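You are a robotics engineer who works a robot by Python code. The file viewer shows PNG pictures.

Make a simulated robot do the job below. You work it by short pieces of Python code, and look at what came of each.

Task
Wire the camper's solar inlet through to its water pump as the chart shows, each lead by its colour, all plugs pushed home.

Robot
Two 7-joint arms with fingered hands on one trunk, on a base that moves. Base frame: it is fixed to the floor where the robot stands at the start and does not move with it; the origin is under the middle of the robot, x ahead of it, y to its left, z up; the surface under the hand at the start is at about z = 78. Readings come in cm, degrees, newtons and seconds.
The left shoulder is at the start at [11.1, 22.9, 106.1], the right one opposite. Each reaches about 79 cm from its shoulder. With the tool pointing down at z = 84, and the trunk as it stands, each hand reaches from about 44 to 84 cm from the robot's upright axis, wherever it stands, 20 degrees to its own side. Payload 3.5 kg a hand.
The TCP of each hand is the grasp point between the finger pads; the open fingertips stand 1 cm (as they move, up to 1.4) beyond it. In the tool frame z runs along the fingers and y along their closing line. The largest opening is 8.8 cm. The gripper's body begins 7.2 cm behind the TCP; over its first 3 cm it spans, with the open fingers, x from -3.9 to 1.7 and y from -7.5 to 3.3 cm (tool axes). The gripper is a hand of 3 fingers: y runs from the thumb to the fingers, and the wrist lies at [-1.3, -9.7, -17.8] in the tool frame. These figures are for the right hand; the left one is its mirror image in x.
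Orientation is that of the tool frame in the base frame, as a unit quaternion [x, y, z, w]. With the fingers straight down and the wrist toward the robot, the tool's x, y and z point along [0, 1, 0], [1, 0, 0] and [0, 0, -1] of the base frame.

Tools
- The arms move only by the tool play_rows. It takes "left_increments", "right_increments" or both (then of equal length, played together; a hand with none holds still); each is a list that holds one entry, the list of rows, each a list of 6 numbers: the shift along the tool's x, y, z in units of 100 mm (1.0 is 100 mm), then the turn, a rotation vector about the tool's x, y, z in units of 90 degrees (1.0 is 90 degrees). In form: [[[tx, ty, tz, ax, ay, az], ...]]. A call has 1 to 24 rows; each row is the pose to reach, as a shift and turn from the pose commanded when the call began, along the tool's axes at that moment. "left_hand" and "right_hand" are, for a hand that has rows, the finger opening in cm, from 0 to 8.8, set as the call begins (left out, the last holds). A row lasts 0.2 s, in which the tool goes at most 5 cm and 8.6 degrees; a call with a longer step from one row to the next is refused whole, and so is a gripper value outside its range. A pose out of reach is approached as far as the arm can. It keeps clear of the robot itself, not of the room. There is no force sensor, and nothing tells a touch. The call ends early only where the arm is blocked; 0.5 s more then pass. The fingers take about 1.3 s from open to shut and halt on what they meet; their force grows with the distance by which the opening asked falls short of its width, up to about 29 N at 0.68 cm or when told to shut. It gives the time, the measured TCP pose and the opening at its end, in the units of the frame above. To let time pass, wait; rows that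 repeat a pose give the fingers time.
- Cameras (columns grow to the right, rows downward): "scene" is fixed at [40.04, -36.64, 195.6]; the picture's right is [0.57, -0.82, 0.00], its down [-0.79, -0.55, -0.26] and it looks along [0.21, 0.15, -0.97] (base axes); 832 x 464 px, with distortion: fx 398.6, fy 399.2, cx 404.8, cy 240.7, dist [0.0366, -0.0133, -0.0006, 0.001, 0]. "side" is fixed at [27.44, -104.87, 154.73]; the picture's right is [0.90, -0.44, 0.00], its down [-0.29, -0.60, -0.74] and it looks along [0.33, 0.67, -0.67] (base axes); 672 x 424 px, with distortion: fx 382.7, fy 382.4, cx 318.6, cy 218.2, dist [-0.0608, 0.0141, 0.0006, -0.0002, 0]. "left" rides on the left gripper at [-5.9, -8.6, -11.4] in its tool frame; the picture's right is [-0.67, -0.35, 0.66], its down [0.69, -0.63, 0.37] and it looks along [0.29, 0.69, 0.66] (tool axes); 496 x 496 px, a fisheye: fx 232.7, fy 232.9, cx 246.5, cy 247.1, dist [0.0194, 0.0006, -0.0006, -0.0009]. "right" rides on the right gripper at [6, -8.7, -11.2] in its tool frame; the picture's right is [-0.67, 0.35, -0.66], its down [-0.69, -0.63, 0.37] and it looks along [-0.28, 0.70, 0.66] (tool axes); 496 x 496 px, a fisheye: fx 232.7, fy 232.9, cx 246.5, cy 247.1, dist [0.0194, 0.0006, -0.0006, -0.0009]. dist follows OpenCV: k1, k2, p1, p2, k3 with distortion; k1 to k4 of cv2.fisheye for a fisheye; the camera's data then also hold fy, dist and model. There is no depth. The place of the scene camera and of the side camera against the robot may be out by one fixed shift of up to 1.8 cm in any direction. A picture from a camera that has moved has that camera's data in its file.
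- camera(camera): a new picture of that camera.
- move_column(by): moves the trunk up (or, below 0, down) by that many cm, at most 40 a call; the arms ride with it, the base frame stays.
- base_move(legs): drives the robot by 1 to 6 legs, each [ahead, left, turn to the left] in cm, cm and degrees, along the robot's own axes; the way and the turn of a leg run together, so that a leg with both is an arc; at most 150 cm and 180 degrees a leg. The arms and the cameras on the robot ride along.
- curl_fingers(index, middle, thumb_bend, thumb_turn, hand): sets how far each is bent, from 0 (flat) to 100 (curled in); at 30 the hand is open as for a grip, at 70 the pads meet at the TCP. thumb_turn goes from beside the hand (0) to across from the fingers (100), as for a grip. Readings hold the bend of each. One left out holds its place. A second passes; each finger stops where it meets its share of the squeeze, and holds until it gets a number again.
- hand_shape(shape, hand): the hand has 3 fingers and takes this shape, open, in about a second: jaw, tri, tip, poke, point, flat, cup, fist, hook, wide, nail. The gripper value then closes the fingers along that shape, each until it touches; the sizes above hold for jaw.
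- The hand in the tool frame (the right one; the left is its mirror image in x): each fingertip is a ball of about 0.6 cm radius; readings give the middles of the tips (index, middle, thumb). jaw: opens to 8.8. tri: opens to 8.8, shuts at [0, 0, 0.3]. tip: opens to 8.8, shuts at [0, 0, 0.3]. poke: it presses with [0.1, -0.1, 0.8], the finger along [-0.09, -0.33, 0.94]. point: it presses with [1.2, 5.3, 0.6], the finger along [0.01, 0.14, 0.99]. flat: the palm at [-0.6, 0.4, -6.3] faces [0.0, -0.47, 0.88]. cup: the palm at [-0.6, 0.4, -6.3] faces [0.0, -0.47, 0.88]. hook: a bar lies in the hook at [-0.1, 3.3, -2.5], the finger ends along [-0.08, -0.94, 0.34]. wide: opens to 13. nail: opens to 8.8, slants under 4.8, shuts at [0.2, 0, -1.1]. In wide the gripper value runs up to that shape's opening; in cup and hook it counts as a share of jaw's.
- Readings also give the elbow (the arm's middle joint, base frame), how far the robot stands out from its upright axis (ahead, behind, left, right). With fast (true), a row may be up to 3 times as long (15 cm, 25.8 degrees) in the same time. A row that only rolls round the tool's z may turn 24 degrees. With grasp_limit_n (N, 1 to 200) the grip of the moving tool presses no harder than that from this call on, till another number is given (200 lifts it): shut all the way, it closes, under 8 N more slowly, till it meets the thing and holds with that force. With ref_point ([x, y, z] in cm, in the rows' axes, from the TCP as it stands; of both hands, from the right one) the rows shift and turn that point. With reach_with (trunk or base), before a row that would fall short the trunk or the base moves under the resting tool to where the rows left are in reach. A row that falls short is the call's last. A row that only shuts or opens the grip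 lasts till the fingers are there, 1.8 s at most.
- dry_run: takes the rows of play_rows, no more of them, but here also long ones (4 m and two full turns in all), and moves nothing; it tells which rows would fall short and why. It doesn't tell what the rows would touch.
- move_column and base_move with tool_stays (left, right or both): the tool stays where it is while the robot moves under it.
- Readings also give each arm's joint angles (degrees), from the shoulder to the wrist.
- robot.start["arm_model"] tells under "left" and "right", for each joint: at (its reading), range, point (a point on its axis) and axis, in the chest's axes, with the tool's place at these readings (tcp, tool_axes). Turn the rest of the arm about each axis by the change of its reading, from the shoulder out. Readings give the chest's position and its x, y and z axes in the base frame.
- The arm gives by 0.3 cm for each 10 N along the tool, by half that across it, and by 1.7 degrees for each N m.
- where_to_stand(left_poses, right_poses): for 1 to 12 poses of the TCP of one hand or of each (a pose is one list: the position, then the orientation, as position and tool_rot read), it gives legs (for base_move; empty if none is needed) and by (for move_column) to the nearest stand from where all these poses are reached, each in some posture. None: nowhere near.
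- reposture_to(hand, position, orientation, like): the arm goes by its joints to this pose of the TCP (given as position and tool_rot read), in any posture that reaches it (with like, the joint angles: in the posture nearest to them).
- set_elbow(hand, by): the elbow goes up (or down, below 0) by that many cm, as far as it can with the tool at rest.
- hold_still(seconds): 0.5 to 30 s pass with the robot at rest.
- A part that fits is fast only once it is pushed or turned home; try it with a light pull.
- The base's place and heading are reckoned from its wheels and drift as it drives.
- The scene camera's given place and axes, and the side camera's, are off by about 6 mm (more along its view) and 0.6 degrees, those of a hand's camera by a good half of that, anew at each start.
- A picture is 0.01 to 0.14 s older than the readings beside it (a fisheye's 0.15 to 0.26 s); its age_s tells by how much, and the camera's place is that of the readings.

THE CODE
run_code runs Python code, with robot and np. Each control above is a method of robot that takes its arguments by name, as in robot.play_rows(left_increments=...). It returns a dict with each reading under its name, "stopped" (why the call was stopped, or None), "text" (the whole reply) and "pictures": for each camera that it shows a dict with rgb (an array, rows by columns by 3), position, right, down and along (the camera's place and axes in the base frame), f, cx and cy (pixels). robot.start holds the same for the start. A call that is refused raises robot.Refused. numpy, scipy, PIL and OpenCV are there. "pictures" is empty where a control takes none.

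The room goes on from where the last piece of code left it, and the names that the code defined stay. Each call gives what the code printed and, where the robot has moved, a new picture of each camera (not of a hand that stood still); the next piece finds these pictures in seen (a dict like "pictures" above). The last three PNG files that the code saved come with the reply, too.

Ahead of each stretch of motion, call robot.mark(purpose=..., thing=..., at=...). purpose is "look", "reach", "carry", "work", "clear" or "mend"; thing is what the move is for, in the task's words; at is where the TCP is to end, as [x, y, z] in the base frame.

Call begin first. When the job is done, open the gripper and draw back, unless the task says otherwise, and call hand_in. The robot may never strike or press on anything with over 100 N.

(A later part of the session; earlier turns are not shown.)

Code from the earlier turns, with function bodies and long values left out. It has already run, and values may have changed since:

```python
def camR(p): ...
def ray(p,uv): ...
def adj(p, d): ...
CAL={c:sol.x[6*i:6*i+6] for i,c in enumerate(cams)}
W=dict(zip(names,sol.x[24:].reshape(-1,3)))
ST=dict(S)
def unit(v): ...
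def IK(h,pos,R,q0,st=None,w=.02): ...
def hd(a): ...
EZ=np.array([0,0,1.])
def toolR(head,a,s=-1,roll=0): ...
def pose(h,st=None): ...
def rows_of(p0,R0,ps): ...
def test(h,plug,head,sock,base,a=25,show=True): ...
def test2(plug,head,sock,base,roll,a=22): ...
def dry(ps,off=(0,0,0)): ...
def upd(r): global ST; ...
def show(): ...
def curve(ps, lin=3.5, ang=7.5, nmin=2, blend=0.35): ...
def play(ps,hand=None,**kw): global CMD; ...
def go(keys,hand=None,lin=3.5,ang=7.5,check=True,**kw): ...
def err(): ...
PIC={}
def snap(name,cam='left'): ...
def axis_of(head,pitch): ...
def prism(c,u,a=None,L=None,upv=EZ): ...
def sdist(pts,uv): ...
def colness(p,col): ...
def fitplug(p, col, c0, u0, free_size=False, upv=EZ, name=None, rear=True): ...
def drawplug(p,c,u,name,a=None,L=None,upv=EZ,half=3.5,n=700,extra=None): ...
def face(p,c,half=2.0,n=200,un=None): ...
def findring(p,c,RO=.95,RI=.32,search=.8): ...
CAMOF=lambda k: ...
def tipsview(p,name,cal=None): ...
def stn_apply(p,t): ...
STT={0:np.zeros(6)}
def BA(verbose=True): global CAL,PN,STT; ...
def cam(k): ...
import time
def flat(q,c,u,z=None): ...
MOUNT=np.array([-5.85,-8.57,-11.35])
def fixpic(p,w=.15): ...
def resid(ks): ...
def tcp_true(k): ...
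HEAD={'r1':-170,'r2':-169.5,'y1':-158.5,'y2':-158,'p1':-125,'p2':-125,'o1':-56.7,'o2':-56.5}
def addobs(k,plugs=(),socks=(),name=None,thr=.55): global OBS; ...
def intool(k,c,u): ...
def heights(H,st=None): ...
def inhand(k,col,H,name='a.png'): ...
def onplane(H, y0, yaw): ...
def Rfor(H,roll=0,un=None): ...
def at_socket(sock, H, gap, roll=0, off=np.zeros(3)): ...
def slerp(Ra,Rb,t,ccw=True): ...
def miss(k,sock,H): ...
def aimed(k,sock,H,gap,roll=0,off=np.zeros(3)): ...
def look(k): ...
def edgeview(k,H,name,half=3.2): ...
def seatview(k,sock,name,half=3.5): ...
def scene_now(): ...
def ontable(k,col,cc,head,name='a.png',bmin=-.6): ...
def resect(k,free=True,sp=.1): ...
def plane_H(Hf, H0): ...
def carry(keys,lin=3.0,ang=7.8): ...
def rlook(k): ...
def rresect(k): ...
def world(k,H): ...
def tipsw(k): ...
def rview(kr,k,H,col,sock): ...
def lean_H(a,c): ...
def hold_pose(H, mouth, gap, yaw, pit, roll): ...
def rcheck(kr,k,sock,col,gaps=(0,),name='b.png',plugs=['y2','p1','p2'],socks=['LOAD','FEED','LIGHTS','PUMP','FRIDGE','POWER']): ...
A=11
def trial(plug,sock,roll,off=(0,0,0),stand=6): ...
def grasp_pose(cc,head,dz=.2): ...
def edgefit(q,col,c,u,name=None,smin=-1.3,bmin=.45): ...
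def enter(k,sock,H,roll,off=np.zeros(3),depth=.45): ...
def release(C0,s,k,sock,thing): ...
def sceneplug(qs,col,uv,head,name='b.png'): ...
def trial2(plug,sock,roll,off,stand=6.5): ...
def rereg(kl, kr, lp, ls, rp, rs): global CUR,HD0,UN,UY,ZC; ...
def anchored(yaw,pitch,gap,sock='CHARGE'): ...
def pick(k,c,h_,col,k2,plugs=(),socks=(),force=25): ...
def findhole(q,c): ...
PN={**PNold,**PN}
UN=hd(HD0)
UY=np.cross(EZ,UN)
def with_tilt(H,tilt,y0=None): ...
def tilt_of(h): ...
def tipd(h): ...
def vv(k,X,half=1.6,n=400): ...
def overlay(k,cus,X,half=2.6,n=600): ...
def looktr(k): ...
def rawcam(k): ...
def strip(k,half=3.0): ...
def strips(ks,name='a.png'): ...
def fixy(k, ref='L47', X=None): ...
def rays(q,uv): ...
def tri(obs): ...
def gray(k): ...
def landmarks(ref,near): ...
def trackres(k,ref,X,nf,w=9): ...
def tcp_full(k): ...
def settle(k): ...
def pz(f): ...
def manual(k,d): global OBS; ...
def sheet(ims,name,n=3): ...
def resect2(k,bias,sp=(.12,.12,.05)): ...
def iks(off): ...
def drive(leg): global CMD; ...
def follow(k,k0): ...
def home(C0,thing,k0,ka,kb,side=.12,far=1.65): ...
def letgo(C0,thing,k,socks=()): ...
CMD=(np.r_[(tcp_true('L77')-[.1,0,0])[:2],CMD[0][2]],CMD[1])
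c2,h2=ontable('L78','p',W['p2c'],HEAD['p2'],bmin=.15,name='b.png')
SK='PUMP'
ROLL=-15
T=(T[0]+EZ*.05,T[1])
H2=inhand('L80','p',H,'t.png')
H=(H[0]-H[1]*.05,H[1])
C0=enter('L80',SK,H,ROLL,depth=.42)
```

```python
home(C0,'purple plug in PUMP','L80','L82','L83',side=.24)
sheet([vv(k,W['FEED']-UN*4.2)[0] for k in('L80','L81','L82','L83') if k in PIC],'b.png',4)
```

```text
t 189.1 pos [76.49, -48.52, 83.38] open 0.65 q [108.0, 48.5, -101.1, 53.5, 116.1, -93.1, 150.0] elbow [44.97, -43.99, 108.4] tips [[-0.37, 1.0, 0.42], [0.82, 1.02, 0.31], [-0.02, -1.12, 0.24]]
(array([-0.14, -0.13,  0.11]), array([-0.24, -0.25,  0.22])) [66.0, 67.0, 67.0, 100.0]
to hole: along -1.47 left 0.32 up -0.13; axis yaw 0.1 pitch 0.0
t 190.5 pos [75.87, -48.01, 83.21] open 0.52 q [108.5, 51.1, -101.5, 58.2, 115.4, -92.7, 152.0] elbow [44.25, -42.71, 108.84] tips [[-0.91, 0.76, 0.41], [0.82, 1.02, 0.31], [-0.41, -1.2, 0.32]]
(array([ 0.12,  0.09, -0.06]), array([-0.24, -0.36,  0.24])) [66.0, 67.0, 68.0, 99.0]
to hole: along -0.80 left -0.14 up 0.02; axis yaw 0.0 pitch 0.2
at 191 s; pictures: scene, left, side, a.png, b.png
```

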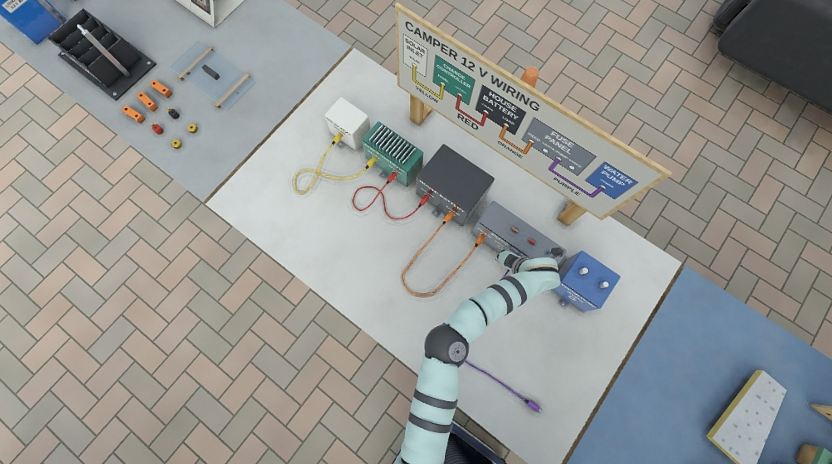

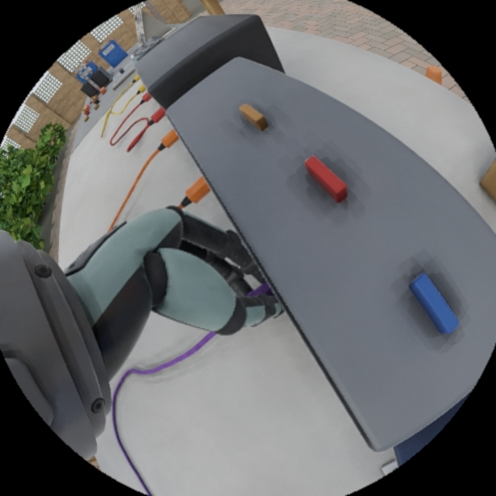

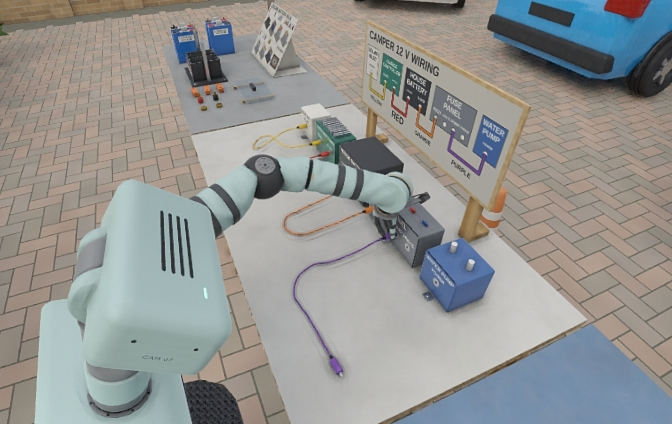

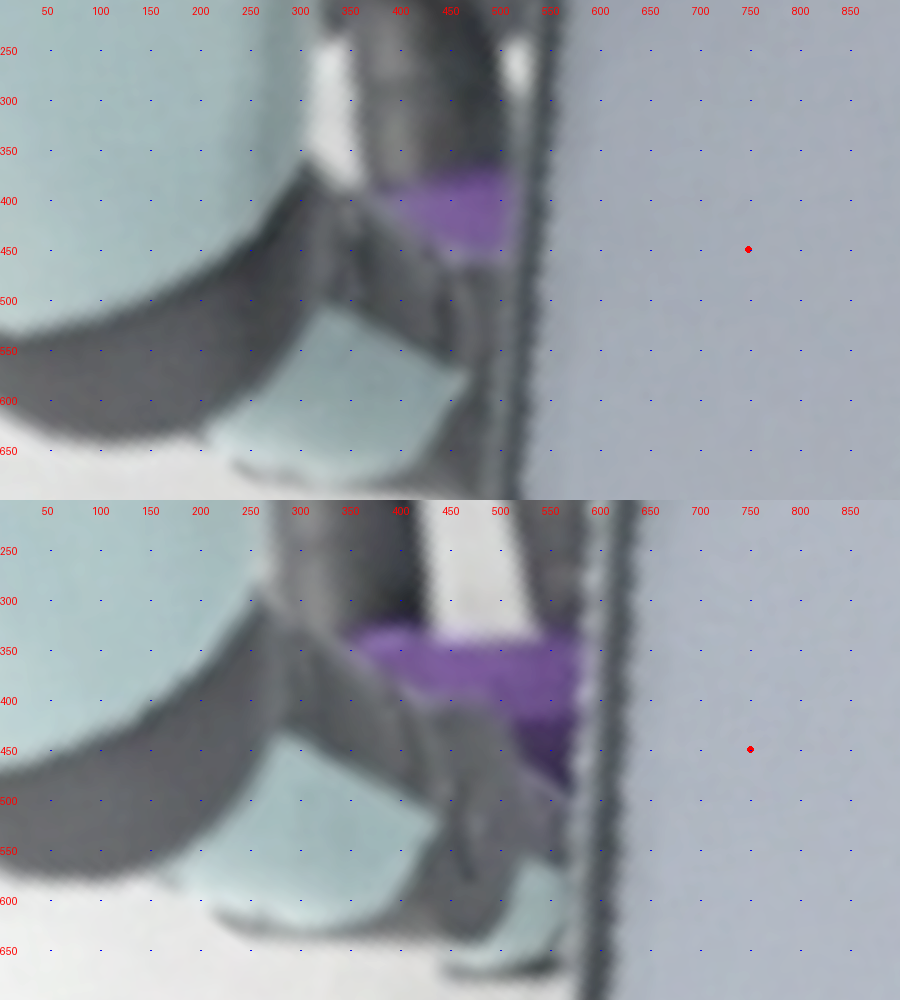

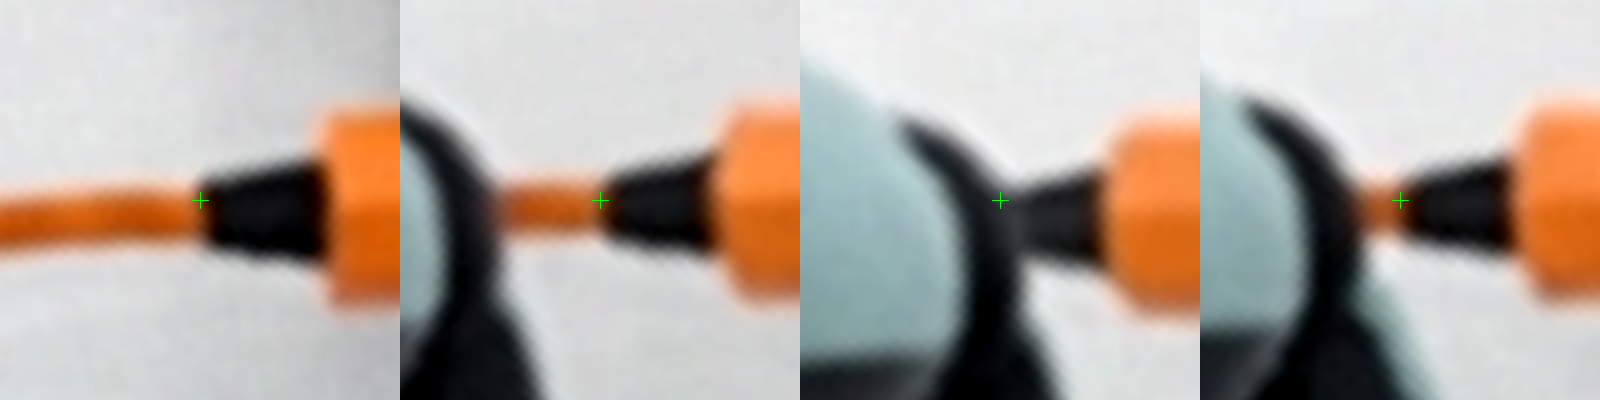

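```python
C0=(C0[0]+UN*.1,C0[1])
letgo(C0,'purple plug in PUMP','L84',['LIGHTS','FRIDGE'])
qs=scene_now(); c1,h1=sceneplug(qs,'p',(533,405),-95,'c.png')
```

```text
t 193.0 pos [68.64, -46.51, 87.29] open 2.97 q [116.9, 67.5, -105.3, 86.0, 116.4, -96.4, 164.2] elbow [39.75, -36.92, 113.86] tips [[-0.5, 2.11, 0.35], [1.02, 2.15, 0.28], [-0.03, -2.15, 0.31]]
(array([ 0.26,  0.06, -0.26]), array([-0.13, -0.47,  0.26]))
L84 LIGHTS 0.5 [-1.68  1.95]
L84 FRIDGE 0.46 [-1.23  3.5 ]
[ 47.1  -72.35  78.83] -89.1108488112523 0.7616742936590913 2.8768406676358906
at 193 s; pictures: scene, left, side, b.png, a.png, c.png
```

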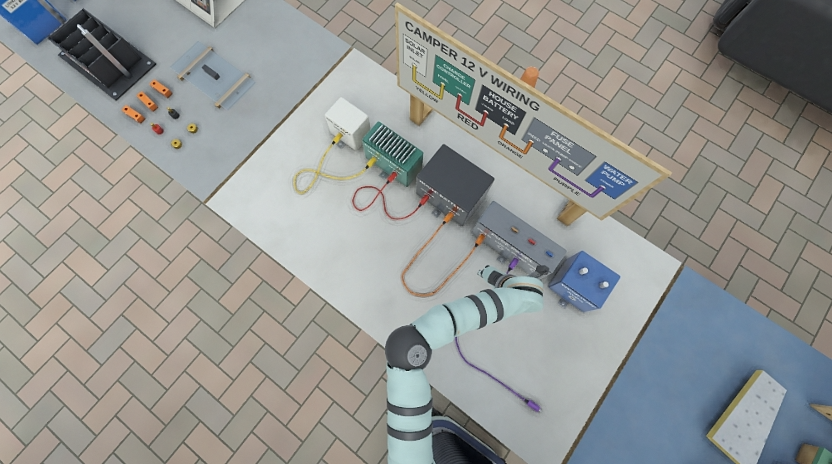

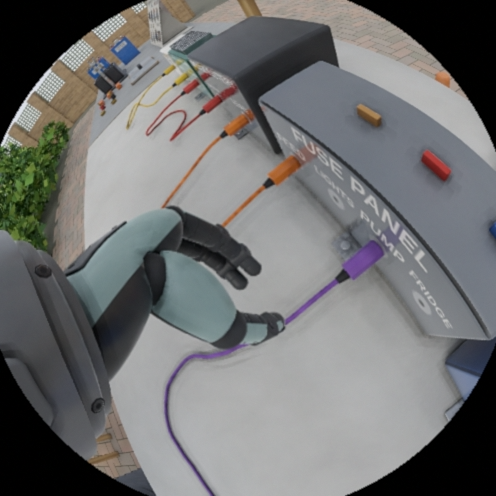

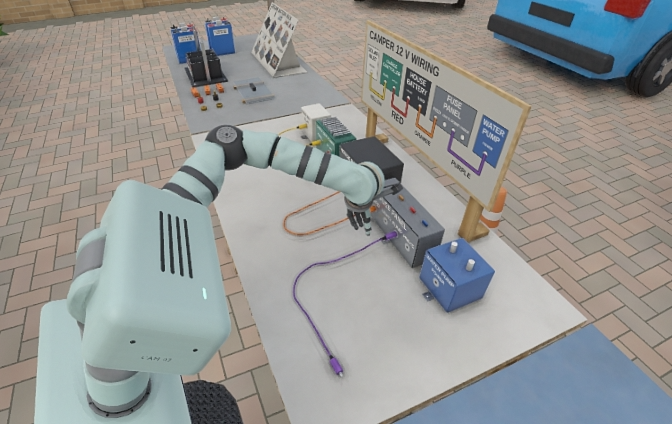

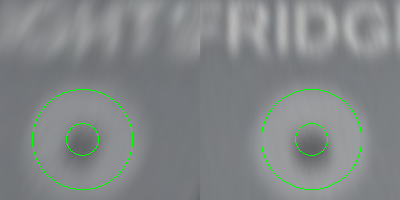

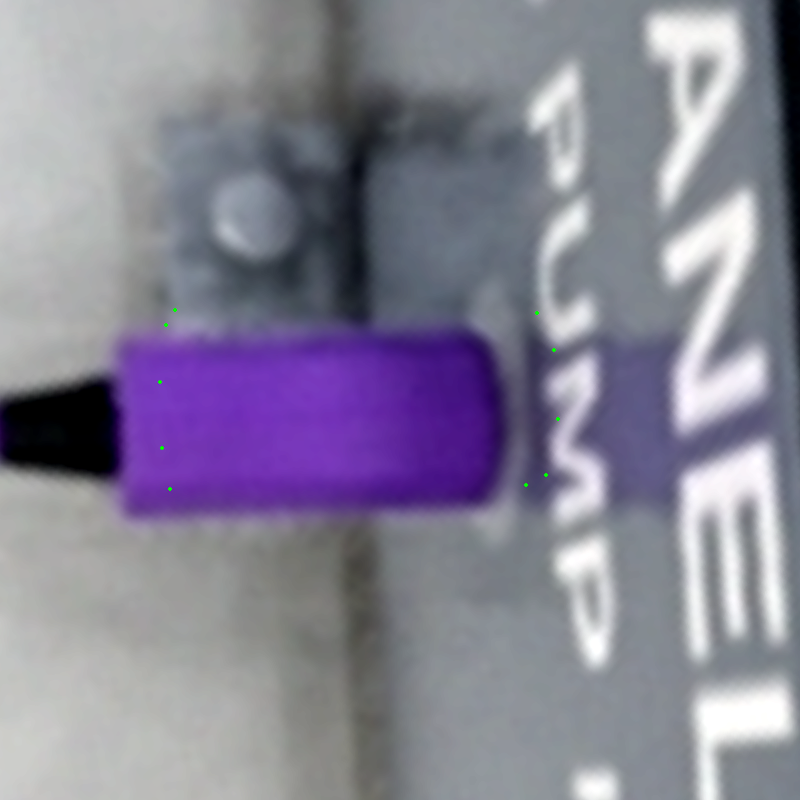

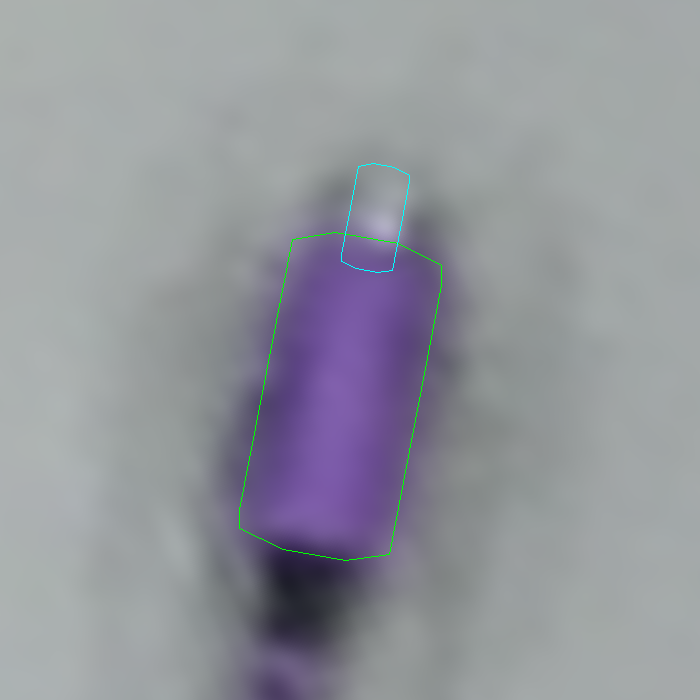

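```python
PN['L84']=np.r_[camR(PIC['L84'])@np.array([.15,.1,0]),0,0,0]
addobs('L84',[],['LIGHTS','FRIDGE'],'b.png',thr=.45); resect('L84',free=False)
addobs('L84',[],['LIGHTS','FRIDGE'],'b.png',thr=.45); resect('L84',free=False)
sheet([seatview('L84','PUMP',None),seatview('L84','FEED',None)],'a.png',2)
```

```text
L84 LIGHTS 0.61 [-1.07  0.74]
L84 FRIDGE 0.62 [-1.28  1.19]
L84 rms px 0.11 true-cmd [ 0.5   0.16 -0.23]
L84 LIGHTS 0.68 [0. 0.]
L84 FRIDGE 0.69 [-0.    0.26]
L84 rms px 0.1 true-cmd [ 0.5   0.16 -0.23]
at 193 s; pictures: b.png, a.png
```

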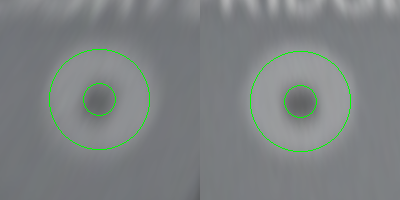

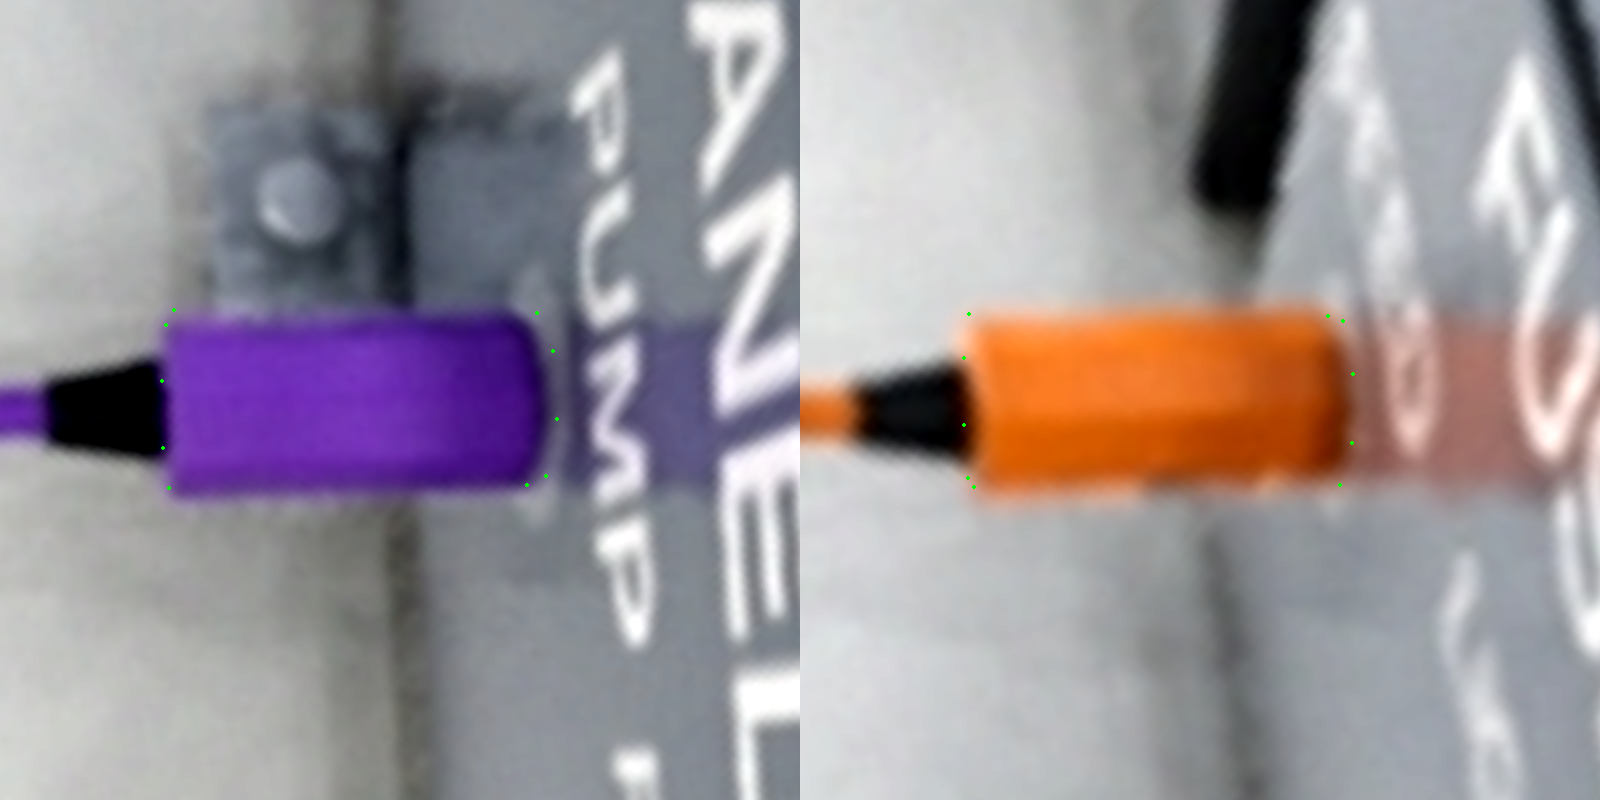

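```python
W['p1c']=c1; HEAD['p1']=h1
G=grasp_pose(W['p1c'],HEAD['p1']+1.5,dz=.15)
keys=[(np.array([57,-60,89.]),toolR(-46,A,roll=-6)),(G[0]+EZ*6,G[1]),(G[0]+EZ*1.4,G[1])]
robot.mark(purpose='reach',thing='second plug of the purple lead',at=[float(v) for v in G[0]])
go(keys,lin=4,ang=8); show(); print(err())
time.sleep(.3); look('L85'); addobs('L85',[],['POWER'],'b.png'); resect('L85'); c2,h2=ontable('L85','p',W['p1c'],HEAD['p1'],bmin=.15)
```

```text
t 196.2 pos [47.17, -72.0, 80.3] open 2.97 q [109.8, 51.5, -102.3, 141.3, 66.2, -95.2, 161.1] elbow [44.34, -42.93, 109.67] tips [[-0.5, 2.11, 0.35], [1.02, 2.15, 0.28], [-0.03, -2.15, 0.31]]
(array([-0.12,  0.09, -0.08]), array([-0.23, -0.27, -0.16]))
L85 POWER 0.86 [0.24 0.55]
L85 rms px 0.06 true-cmd [-0.06  0.05 -0.02]
plug [ 47.01 -72.3   78.83] -89.7 half width 0.746
at 196 s; pictures: scene, left, side, b.png, a.png
```

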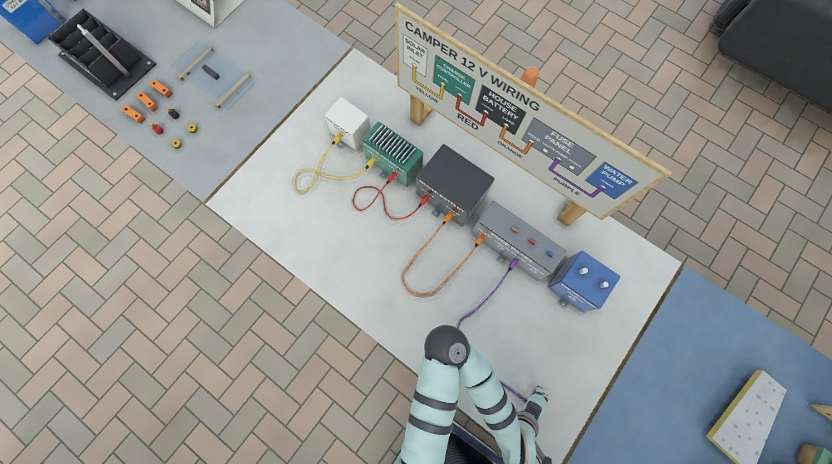

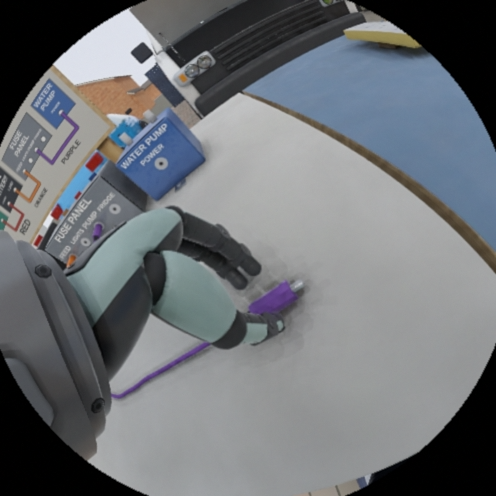

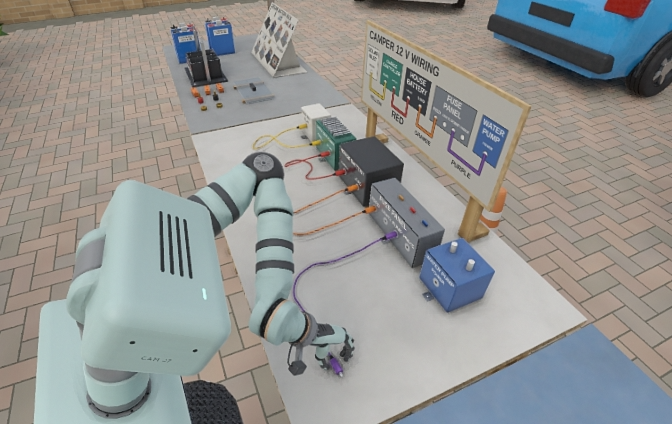

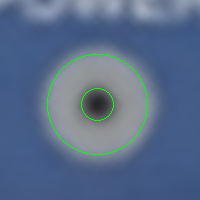

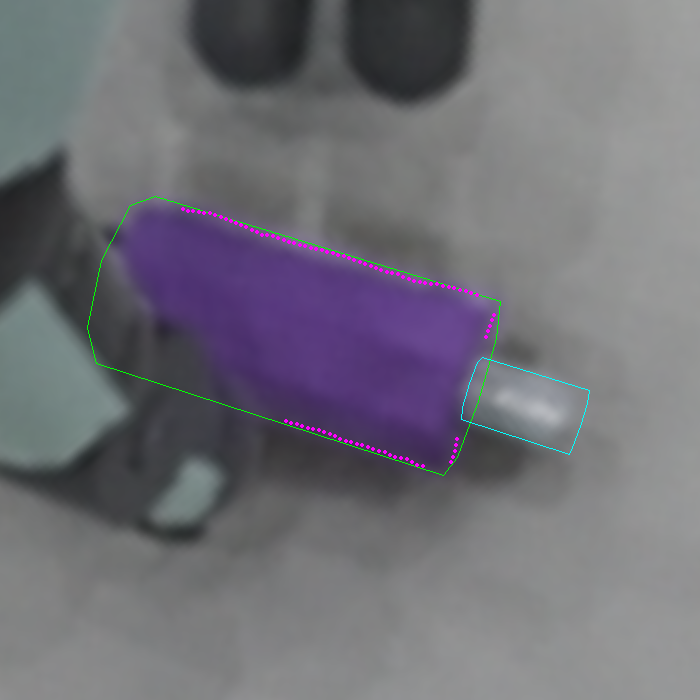

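```python
H=pick('L85',c2-EZ*.02,h2,'p','L86',[],['POWER'],force=14)
edgeview('L86',H,'c.png',half=2.2)
SK='POWER'
for ROLL in(-20,-30):
    T=at_socket(SK,H,6.5,ROLL); T2=at_socket(SK,H,-1.7,ROLL)
    keys=[(np.array([51,-72,84.]),toolR(-78,A,roll=ROLL*.15)),(np.array([59,-68,85.5]),toolR(-42,A,roll=ROLL*.6)),T]
    ps=curve([(CMD[0]+EZ*1.9,CMD[1])]+keys,3.2,7.8)+[T2]; print(ROLL,len(ps),robot.dry_run(left_increments=[rows_of(*CMD,ps)])['text'][:300])
```

```text
grasp cmd [ 47.26 -72.09  79.02]
(array([ 0.03, -0.1 ,  0.09]), array([ 0.01, -0.23, -0.09]))
t 198.5 pos [47.34, -72.22, 79.07] open 1.08 q [107.9, 50.6, -102.9, 140.0, 63.9, -94.9, 160.5] elbow [44.62, -42.77, 108.22] tips [[-0.65, 1.05, 0.41], [0.9, 1.16, 0.26], [0.04, -1.11, 0.24]]
(array([ 0.08, -0.13, -0.05]), array([ 0.01, -0.23, -0.09]))
L86 rms px 0.12 true-cmd [ 0.02 -0.04  0.04]
plug [ 47.24 -72.27  78.83] -91.3 half width 0.752
on table, in tool (array([-0.08, -0.07,  0.35]), array([-0.98, -0.05,  0.19])) (array([ 0.05, -0.09,  0.09]), array([ 0.51, -1.04, -0.08]))
-20 14 every row is in reach
left fingertips at the last pose, as now bent (base frame): [[76.6, -65.2, 82.7], [75.1, -65.1, 82.5], [76.0, -67.1, 83.5]]
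-30 15 every row is in reach
left fingertips at the last pose, as now bent (base frame): [[76.6, -65.3, 82.5], [75.1, -65.2, 82.3], [76.0, -67.0, 83.7]]
at 199 s; pictures: scene, left, side, b.png, a.png, c.png
```

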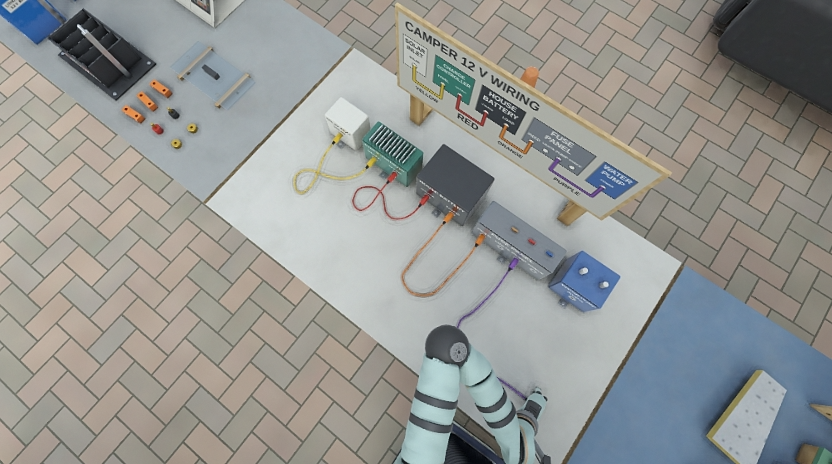

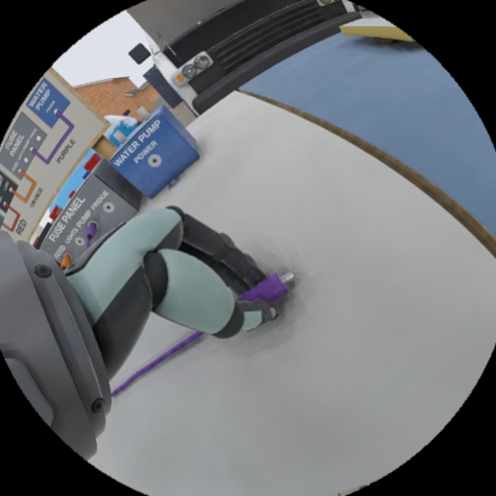

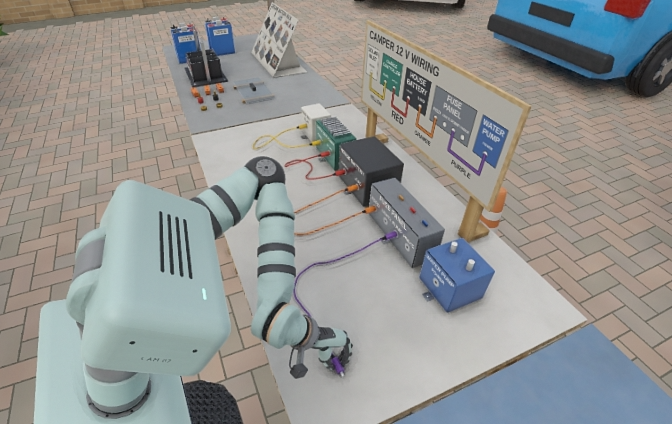

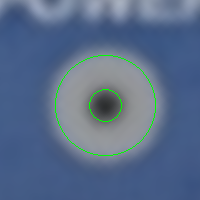

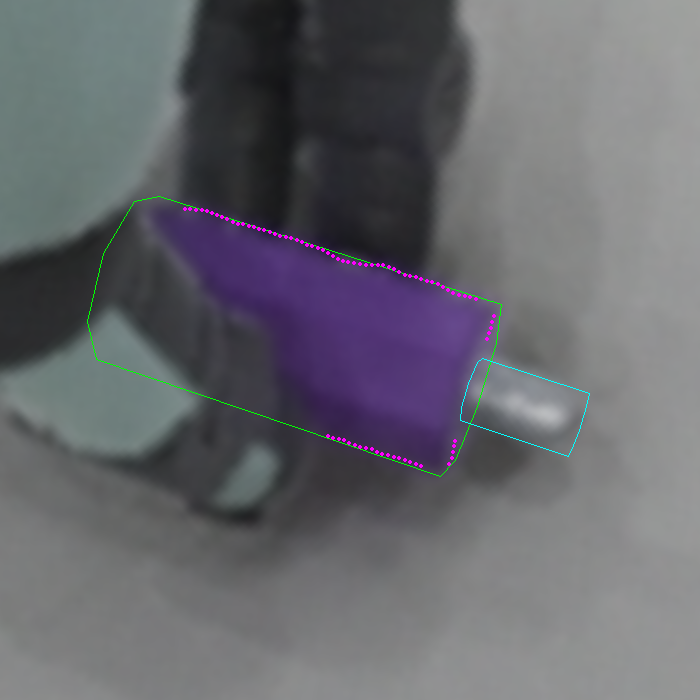

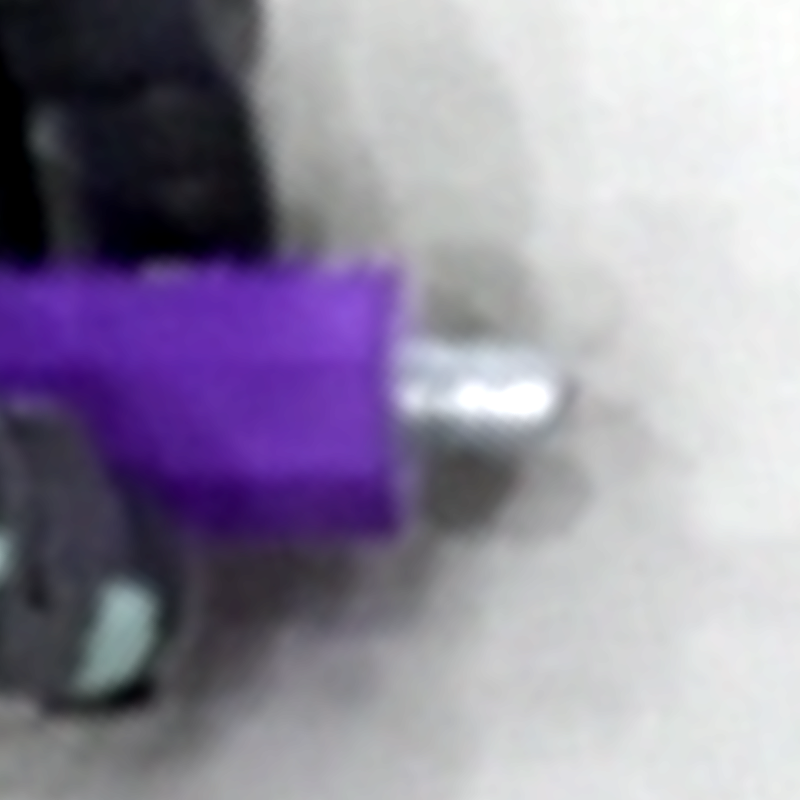

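```python
qs=scene_now(); qd=stn_apply(adj(dict(robot.camera(camera='side')['pictures']['side']),CAL['side']),STT[0])
def tri2(obs):
    A_=np.zeros((3,3)); b=np.zeros(3)
    for q,uv in obs:
        d=unit(ray(q,np.array(uv,float))[0]); M=np.eye(3)-np.outer(d,d); A_+=M; b+=M@q['position']
    return np.linalg.solve(A_,b)
st=[tri2([(qs,a),(qd,b)]) for a,b in(((584,270),(454,243)),((605,284),(471,261)))]; print(st)
ROLL=-30; Hp=H; T2=at_socket(SK,H,-1.7,ROLL); cp=T2[0]+T2[1]@MOUNT; print('camera at',cp,[np.linalg.norm(cp-s).round(1) for s in st])
assert min(np.linalg.norm(cp-s) for s in st)>6
T=at_socket(SK,H,6.5,ROLL); T=(T[0]+EZ*.05,T[1])
robot.mark(purpose='carry',thing='purple plug to the water pump POWER socket',at=[float(v) for v in T[0]])
carry(keys[:2]+[T],lin=3.2); show(); print(err())
time.sleep(.4); look('L87'); addobs('L87',[],['POWER','FRIDGE'],'b.png',thr=.5); resect('L87')
H2=inhand('L87','p',H,'t.png'); print(H2,tilt_of(H2)); edgeview('L87',H2,'c.png',half=2.2)
```

```text
[array([ 82.45, -63.45,  90.92]), array([ 82.16, -69.52,  90.88])]
camera at [ 79.89 -67.32  98.05] [np.float64(8.5), np.float64(7.8)]
17 rows
t 202.4 pos [67.63, -65.32, 83.19] open 0.87 q [120.8, 47.2, -111.4, 83.0, 126.3, -78.6, 173.2] elbow [44.63, -45.98, 114.06] tips [[-0.54, 1.0, 0.37], [1.0, 1.21, 0.26], [0.08, -1.22, 0.22]]
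(array([-0.07,  0.19, -0.12]), array([ 0.06, -0.38, -0.06]))
L87 POWER 0.75 [-0.48  2.1 ]
L87 FRIDGE 0.66 [0.2  1.98]
L87 rms px 0.05 true-cmd [0.03 0.24 0.01]
half width 0.745
(array([-0.11, -0.09,  0.37]), array([-0.98, -0.06,  0.19])) 8.630860894615143
at 202 s; pictures: scene, left, side, b.png, t.png, c.png
```

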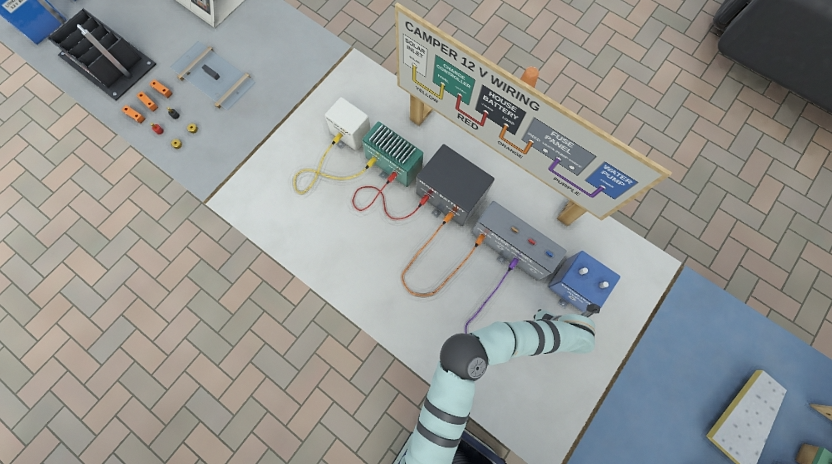

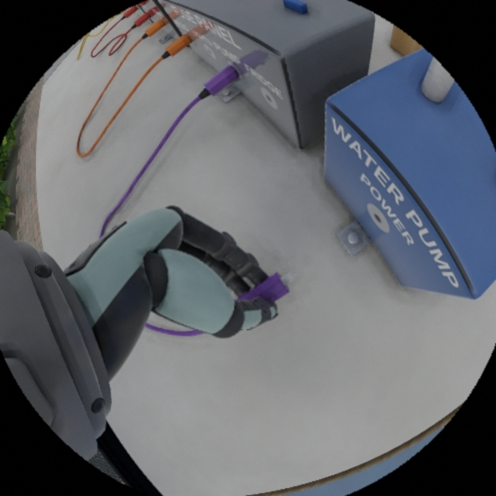

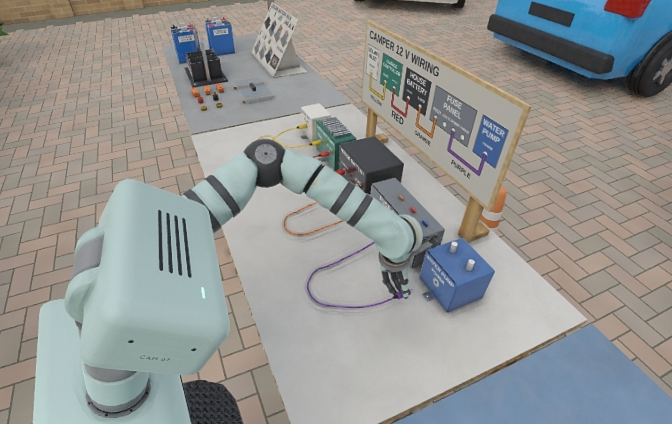

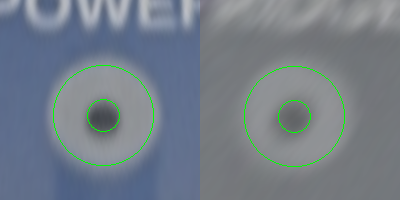

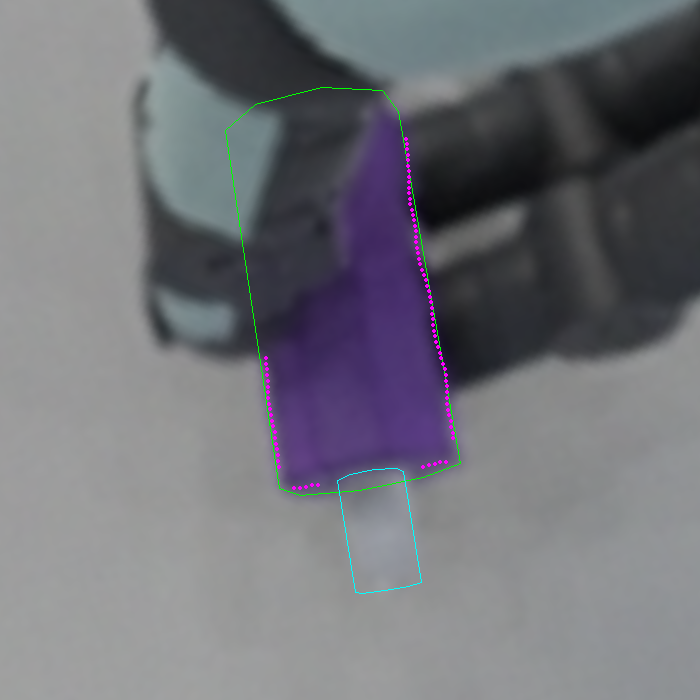

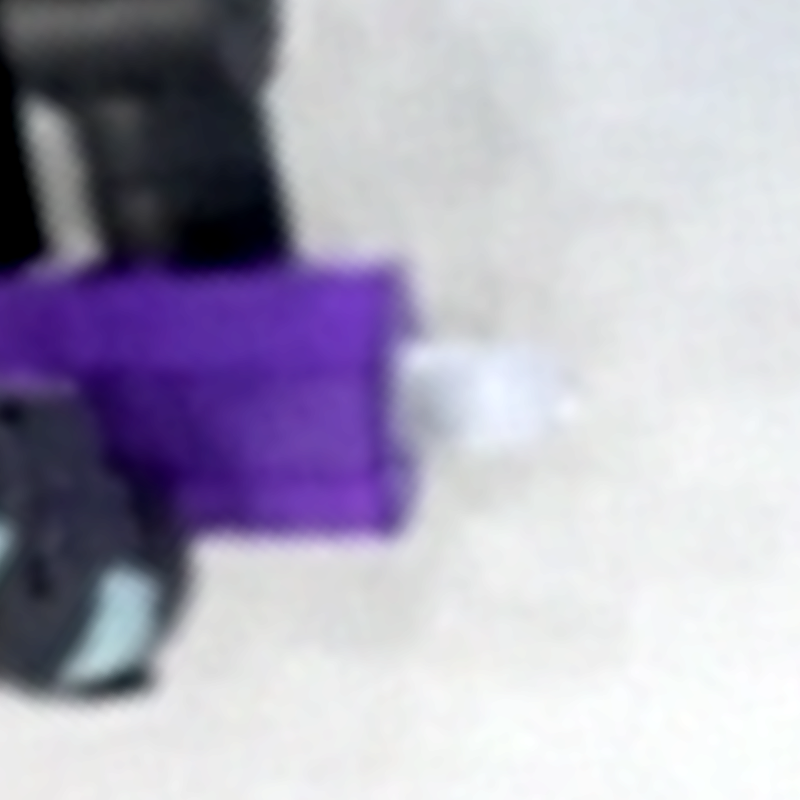

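```python
addobs('L87',[],['POWER','FRIDGE'],'b.png',thr=.5); resect('L87')
H=with_tilt(H2,8.6,-.12); print(H,tipd(H)); miss('L87',SK,H)
C0=aimed('L87',SK,H,0,ROLL)
robot.mark(purpose='carry',thing='purple plug into the water pump POWER socket',at=[float(v) for v in C0[0]+UN*.4])
go([(C0[0]-UN*1.3,C0[1])],lin=2,ang=5); show(); print(err())
follow('L88','L87'); miss('L88',SK,H); strips(['L88'])
sheet([vv(k,X)[0] for X in(W['PUMP']-UN*4.2,W['b5']) for k in('L87','L88')],'b.png',2)
```

```text
L87 POWER 0.8 [0. 0.]
L87 FRIDGE 0.7 [0.05 0.15]
L87 rms px 0.06 true-cmd [0.03 0.23 0.02]
(array([-0.13, -0.12,  0.32]), array([-0.98, -0.06,  0.19])) 14.756703604498952
to hole: along 6.43 left -0.18 up -0.14; axis yaw -0.6 pitch 0.3
t 203.7 pos [72.84, -66.14, 83.19] open 0.92 q [116.5, 39.2, -108.3, 63.2, 131.6, -83.9, 164.1] elbow [45.74, -49.84, 111.2] tips [[-0.61, 1.07, 0.44], [0.94, 1.18, 0.32], [0.08, -1.22, 0.22]]
(array([ 0.03, -0.13,  0.01]), array([-0.2 , -0.17, -0.1 ]))
to hole: along 1.22 left 0.29 up -0.12; axis yaw -0.1 pitch -0.2
at 204 s; pictures: scene, left, side, a.png, b.png
```

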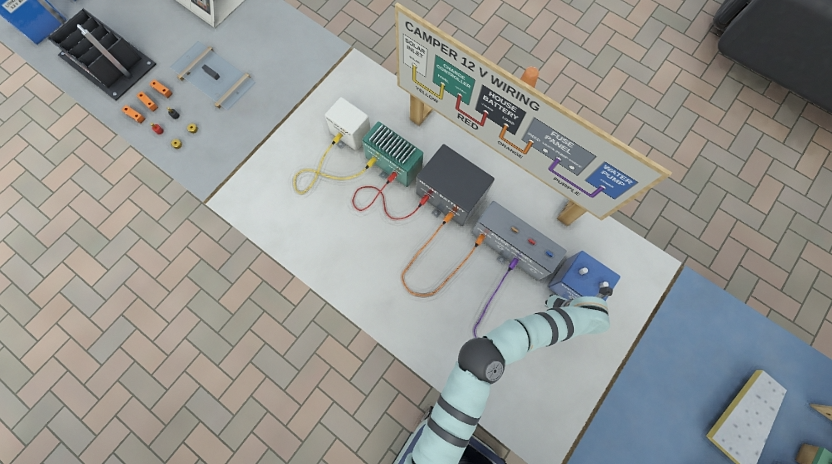

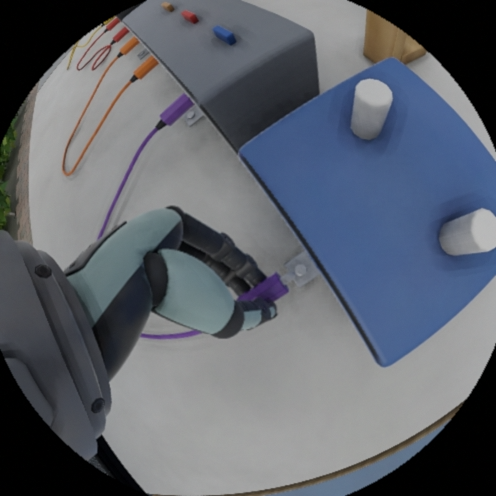

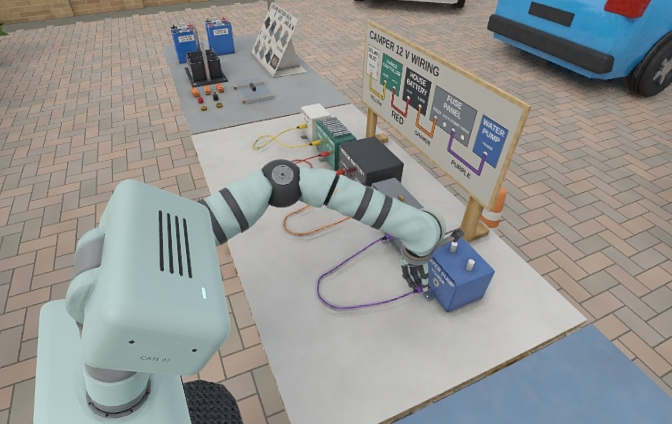

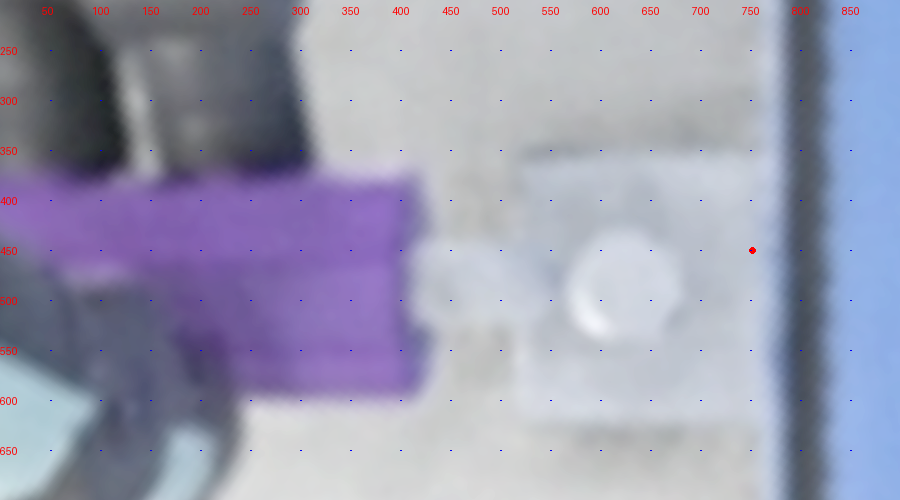

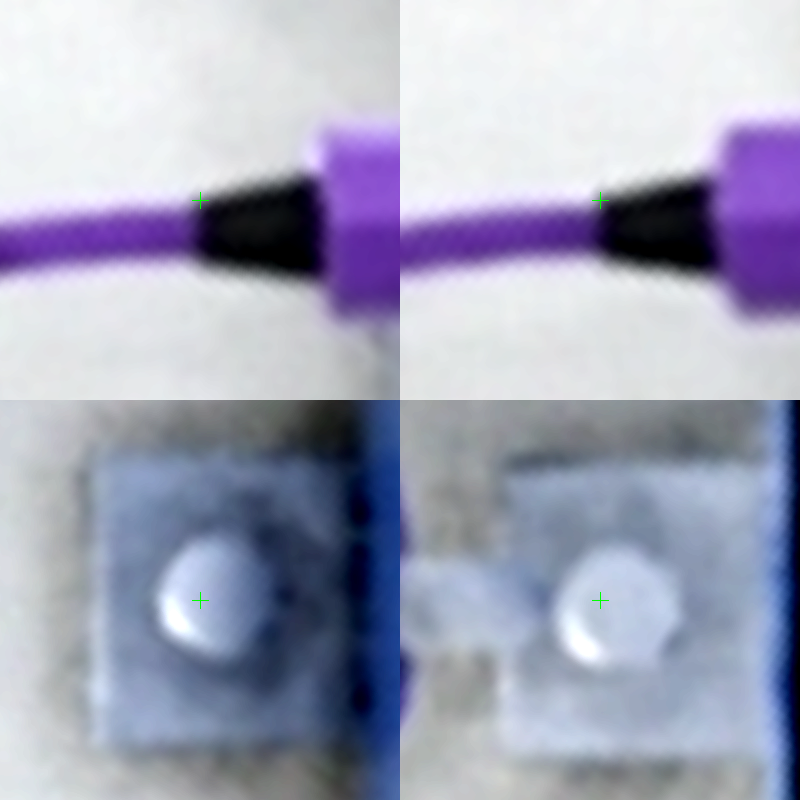

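```python
C0=(C0[0]+UY*.16,C0[1])
play([(C0[0]+UN*s,C0[1]) for s in(-.9,-.45,-.1,.2,.42)]); show(); print(err(),ST['left_bend'])
follow('L89','L87'); miss('L89',SK,H); strips(['L89'])
sheet([vv(k,X)[0] for X in(W['PUMP']-UN*4.2,st[0]) for k in('L88','L89')],'b.png',2)
```

```text
t 205.2 pos [74.47, -66.02, 83.17] open 0.99 q [114.8, 36.0, -107.0, 55.1, 133.0, -86.1, 160.5] elbow [46.49, -51.11, 109.89] tips [[-0.51, 1.02, 0.35], [0.94, 1.18, 0.32], [0.04, -1.23, 0.2]]
(array([-0.07, -0.07, -0.01]), array([ 0.03, -0.09, -0.22])) [66.0, 65.0, 66.0, 100.0]
to hole: along -0.42 left 0.10 up -0.08; axis yaw -0.2 pitch -0.3
at 205 s; pictures: scene, left, side, a.png, b.png
```

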